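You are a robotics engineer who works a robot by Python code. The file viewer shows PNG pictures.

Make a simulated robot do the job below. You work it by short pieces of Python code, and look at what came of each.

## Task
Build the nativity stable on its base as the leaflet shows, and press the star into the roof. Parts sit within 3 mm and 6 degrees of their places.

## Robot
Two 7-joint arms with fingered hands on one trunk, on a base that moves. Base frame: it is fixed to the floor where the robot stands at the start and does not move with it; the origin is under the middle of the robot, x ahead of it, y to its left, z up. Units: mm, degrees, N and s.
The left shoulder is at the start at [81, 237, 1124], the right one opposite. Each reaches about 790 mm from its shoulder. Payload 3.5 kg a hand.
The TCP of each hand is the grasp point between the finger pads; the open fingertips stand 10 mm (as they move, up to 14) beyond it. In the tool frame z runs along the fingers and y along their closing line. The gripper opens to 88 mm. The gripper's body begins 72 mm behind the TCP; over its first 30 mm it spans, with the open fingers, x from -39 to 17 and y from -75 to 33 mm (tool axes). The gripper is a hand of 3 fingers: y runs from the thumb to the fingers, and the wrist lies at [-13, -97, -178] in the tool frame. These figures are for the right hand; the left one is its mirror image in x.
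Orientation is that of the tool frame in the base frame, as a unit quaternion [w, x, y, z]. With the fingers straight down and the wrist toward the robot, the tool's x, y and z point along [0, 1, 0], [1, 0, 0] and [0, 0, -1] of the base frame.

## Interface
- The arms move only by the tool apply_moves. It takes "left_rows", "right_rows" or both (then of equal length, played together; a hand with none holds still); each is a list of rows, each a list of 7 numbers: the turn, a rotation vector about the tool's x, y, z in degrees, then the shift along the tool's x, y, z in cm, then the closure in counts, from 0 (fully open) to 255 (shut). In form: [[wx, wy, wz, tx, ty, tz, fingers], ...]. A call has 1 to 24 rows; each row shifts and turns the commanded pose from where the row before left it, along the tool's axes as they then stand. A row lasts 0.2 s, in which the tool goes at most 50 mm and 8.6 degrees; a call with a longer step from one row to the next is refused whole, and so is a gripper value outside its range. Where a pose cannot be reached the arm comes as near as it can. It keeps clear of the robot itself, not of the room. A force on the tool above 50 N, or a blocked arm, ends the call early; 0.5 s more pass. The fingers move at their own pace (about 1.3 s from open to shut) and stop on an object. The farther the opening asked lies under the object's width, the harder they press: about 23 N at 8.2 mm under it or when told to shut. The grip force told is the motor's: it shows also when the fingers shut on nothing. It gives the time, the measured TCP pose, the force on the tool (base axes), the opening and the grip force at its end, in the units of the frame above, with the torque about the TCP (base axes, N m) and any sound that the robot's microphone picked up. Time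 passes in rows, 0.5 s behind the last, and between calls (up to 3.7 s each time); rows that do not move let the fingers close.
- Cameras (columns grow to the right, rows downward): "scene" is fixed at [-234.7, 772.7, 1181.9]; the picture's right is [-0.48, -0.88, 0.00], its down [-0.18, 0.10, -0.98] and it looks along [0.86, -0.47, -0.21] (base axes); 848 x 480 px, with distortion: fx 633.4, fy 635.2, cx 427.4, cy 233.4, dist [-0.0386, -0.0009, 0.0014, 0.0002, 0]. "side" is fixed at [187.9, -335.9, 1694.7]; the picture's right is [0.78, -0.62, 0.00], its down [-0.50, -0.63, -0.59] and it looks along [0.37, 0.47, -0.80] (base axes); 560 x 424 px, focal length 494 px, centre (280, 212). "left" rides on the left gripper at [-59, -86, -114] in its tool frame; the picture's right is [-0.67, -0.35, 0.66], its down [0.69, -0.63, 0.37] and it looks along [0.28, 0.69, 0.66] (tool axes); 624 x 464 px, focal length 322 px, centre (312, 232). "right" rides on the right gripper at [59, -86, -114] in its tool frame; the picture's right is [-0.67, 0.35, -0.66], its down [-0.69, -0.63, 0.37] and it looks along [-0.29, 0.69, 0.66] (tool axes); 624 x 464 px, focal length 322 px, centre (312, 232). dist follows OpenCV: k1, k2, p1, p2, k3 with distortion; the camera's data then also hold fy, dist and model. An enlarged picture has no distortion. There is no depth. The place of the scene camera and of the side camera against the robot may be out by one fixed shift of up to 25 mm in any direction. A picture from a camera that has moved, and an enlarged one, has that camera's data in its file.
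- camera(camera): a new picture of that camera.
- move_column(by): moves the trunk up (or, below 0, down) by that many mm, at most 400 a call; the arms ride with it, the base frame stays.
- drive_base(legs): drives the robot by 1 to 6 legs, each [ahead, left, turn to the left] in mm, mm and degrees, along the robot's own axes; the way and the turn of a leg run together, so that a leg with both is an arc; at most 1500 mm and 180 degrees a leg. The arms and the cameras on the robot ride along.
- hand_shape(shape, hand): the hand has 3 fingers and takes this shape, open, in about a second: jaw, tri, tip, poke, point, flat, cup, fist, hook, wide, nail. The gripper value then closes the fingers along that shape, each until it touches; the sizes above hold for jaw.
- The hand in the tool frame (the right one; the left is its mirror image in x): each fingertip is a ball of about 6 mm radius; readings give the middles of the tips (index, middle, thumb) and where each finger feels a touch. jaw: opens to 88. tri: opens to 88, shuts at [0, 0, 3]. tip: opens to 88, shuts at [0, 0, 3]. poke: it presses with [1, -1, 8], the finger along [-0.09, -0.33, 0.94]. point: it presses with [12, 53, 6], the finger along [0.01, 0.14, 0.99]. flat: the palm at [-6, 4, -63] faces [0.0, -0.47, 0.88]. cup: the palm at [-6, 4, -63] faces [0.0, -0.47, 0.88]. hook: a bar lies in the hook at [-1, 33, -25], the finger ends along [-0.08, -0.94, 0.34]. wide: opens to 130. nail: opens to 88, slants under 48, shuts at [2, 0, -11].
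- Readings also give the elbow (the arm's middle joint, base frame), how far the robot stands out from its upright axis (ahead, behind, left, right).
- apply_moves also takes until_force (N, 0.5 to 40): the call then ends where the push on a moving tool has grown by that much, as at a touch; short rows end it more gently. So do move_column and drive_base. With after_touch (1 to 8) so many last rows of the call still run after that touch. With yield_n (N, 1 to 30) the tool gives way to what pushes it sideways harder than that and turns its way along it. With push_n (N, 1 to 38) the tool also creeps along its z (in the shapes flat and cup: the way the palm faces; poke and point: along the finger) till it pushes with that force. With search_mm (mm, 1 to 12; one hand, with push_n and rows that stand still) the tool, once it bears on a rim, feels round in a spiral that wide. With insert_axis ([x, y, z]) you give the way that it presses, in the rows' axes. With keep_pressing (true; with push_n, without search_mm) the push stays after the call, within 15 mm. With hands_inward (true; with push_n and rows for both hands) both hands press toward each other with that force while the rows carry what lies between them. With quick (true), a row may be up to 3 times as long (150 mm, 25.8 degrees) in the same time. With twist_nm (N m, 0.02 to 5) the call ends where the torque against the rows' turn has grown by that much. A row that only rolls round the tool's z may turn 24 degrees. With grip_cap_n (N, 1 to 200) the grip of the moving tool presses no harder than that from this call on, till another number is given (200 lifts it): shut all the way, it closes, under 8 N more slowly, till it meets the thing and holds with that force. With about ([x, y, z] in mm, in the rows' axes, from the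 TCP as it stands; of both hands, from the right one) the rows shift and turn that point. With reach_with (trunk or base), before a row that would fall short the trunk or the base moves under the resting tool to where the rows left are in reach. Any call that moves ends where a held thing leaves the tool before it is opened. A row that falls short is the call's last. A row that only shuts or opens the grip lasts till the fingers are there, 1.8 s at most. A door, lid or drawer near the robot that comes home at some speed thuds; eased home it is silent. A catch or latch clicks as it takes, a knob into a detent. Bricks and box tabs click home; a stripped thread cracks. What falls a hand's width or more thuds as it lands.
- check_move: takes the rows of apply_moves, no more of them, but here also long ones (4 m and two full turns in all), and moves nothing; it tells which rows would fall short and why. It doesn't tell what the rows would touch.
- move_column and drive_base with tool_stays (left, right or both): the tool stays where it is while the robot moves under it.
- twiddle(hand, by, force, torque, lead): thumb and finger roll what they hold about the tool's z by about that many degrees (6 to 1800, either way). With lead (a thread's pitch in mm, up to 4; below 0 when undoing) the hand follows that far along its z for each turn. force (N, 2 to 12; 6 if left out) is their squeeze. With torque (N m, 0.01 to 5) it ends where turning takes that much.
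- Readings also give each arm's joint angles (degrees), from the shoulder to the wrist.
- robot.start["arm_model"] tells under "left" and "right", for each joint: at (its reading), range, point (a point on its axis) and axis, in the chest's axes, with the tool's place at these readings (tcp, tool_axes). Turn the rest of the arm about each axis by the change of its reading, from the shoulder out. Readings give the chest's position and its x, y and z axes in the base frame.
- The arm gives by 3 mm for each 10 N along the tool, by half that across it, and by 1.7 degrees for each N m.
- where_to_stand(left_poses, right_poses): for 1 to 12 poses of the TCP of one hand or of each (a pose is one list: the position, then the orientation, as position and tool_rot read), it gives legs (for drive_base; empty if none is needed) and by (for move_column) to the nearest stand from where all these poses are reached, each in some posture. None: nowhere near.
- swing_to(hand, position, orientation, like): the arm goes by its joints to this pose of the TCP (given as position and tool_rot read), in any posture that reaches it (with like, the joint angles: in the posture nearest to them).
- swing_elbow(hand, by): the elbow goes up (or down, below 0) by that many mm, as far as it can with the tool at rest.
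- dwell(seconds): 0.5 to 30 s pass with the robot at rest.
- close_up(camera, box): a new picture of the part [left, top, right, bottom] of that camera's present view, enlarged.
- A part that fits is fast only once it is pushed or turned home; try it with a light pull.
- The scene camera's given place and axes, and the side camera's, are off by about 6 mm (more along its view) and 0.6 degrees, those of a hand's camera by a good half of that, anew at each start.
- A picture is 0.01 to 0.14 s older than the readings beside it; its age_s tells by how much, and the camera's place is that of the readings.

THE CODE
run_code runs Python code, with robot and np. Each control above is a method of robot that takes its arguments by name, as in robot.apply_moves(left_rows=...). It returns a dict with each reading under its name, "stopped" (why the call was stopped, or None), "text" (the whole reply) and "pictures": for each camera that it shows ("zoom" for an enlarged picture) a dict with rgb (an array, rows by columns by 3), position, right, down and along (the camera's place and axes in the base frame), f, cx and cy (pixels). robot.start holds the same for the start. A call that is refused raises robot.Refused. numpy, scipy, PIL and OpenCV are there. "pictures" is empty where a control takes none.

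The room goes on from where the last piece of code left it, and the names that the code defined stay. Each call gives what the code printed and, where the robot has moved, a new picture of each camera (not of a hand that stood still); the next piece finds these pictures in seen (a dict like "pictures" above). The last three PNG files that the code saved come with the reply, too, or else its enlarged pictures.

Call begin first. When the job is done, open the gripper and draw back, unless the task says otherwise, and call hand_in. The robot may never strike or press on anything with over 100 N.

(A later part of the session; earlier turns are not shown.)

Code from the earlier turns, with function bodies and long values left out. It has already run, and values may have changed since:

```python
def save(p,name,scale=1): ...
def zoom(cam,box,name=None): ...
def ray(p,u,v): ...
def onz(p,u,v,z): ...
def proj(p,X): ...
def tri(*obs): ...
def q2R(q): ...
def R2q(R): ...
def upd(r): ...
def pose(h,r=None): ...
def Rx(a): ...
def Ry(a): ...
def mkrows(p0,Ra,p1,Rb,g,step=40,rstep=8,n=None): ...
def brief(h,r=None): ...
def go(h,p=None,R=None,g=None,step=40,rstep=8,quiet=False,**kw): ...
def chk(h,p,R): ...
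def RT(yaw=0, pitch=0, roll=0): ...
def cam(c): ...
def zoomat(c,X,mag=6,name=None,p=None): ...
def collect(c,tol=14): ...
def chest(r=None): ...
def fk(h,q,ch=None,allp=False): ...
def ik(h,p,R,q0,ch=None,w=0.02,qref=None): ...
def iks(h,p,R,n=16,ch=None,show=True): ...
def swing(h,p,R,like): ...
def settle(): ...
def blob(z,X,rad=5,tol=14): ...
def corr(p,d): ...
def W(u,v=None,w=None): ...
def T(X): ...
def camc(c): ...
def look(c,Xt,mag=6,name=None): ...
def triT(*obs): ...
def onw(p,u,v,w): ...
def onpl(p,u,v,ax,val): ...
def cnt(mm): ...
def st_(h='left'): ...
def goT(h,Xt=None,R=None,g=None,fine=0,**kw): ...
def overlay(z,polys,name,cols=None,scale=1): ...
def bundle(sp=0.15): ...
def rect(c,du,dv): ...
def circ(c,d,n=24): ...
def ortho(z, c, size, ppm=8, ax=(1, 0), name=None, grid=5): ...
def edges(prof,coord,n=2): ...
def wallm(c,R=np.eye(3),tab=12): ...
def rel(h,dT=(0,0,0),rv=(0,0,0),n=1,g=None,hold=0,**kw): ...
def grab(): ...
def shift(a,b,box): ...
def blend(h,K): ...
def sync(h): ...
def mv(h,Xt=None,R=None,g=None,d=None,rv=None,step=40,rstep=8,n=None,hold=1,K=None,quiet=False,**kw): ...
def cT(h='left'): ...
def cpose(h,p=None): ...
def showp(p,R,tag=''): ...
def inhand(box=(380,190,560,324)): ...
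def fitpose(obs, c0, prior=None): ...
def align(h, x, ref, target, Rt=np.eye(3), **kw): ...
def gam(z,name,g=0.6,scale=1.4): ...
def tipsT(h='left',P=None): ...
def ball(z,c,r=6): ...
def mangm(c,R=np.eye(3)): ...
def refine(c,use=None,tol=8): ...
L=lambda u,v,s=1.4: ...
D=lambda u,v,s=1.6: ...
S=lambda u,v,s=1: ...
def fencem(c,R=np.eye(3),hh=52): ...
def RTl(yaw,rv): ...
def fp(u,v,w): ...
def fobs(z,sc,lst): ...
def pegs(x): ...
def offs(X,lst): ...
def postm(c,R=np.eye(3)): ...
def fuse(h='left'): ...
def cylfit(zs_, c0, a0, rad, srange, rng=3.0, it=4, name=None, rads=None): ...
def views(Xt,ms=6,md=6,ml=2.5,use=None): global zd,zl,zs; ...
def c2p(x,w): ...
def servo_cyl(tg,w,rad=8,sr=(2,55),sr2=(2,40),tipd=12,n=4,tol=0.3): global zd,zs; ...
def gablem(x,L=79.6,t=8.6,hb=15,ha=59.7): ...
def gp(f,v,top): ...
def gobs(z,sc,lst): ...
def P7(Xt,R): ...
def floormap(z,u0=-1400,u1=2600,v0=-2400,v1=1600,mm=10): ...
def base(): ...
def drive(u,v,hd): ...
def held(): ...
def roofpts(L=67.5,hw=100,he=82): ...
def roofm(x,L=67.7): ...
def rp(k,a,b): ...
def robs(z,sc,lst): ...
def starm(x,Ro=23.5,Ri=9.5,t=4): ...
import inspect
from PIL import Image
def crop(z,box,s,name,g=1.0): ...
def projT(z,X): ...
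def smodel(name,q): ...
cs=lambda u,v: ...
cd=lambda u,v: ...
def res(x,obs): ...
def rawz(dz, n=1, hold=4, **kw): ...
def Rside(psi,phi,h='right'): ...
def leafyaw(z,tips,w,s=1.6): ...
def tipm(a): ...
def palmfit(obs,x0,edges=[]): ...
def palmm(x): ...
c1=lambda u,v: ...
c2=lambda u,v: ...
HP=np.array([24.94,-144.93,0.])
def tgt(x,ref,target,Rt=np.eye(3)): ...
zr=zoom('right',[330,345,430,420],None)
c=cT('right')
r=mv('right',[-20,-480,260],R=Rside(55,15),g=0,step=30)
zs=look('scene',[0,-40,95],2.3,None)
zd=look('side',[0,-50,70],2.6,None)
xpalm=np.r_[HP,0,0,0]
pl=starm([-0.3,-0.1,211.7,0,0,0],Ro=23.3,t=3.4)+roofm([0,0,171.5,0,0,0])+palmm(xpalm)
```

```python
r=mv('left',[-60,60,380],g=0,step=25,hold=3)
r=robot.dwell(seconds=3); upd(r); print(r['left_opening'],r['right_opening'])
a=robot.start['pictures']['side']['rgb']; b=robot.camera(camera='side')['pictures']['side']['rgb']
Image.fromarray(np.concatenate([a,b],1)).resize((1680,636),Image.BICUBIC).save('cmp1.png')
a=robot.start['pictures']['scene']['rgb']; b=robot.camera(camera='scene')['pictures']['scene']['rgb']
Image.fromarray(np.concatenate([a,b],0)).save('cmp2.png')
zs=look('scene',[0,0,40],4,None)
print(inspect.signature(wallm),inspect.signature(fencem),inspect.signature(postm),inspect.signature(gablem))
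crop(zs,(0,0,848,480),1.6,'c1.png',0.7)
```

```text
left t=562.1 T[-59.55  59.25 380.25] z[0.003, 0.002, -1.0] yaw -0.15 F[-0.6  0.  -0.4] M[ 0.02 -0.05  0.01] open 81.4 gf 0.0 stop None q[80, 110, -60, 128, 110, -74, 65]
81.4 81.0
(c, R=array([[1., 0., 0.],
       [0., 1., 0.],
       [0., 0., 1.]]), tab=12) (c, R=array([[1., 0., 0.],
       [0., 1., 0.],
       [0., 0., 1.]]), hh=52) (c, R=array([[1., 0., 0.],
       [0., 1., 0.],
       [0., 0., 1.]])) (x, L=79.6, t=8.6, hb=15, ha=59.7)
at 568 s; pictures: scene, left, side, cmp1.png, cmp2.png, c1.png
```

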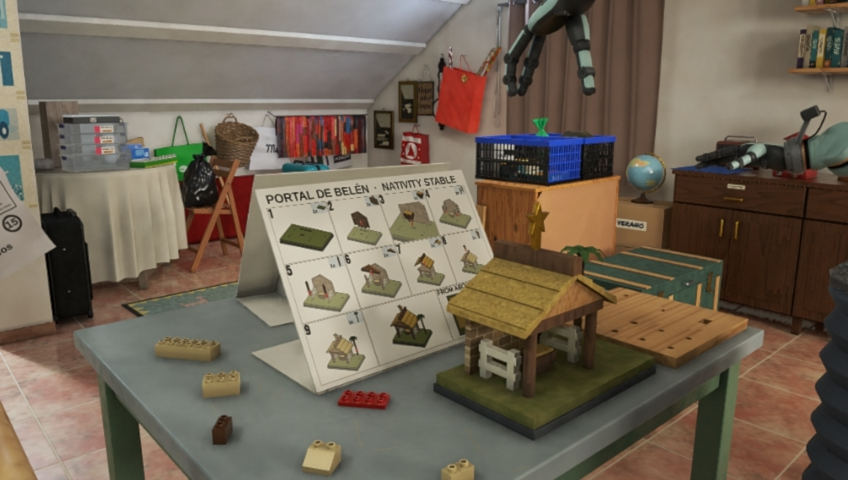

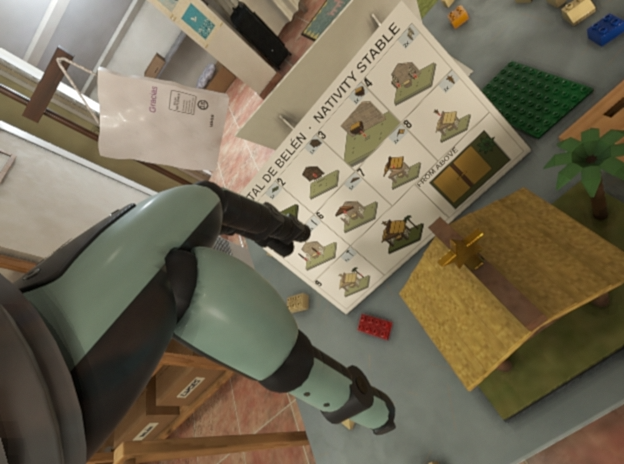

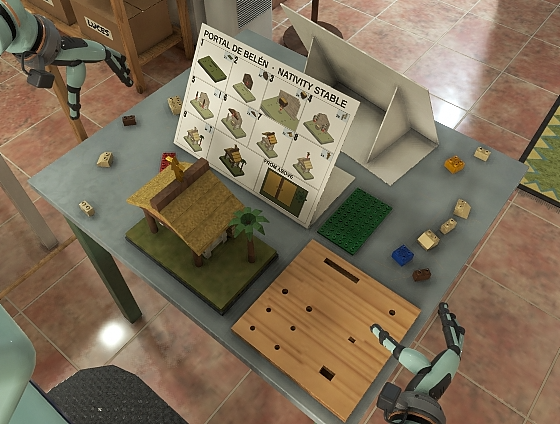

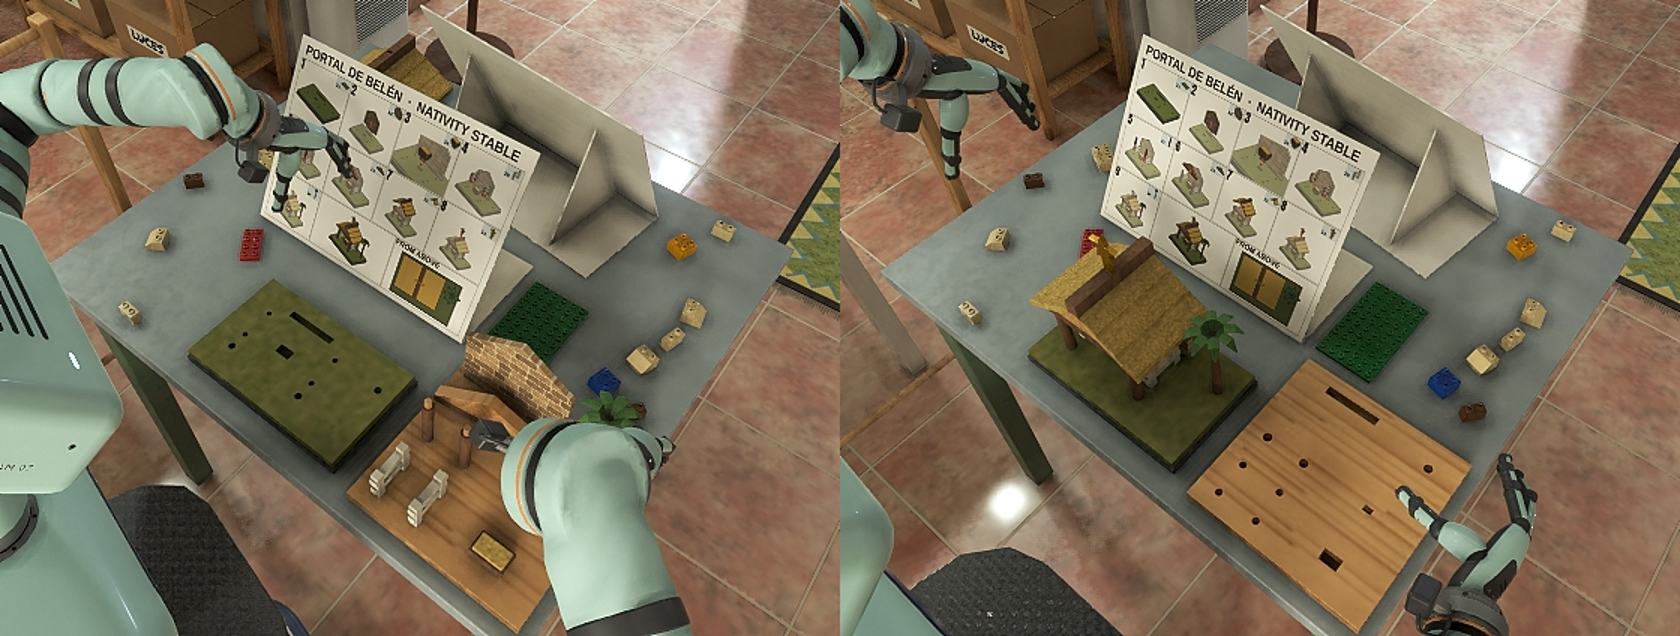

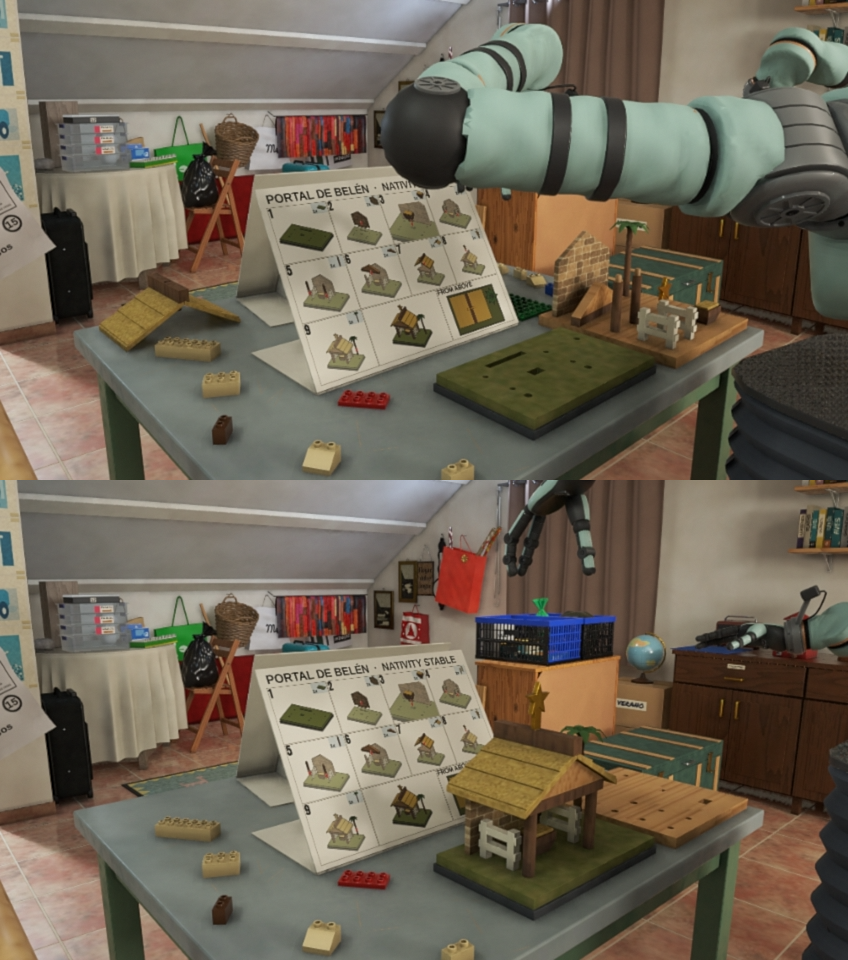

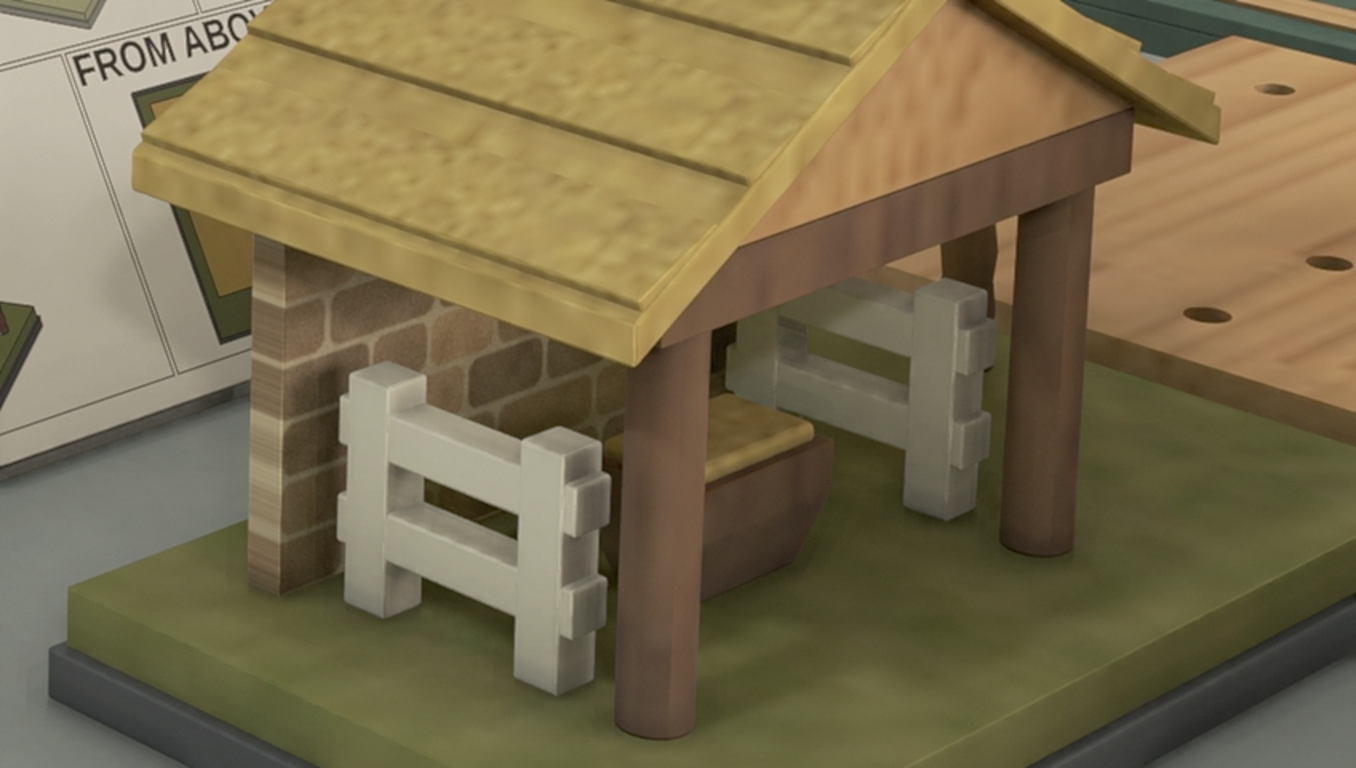

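Request:
hand_in()

```text
Handed in.
```

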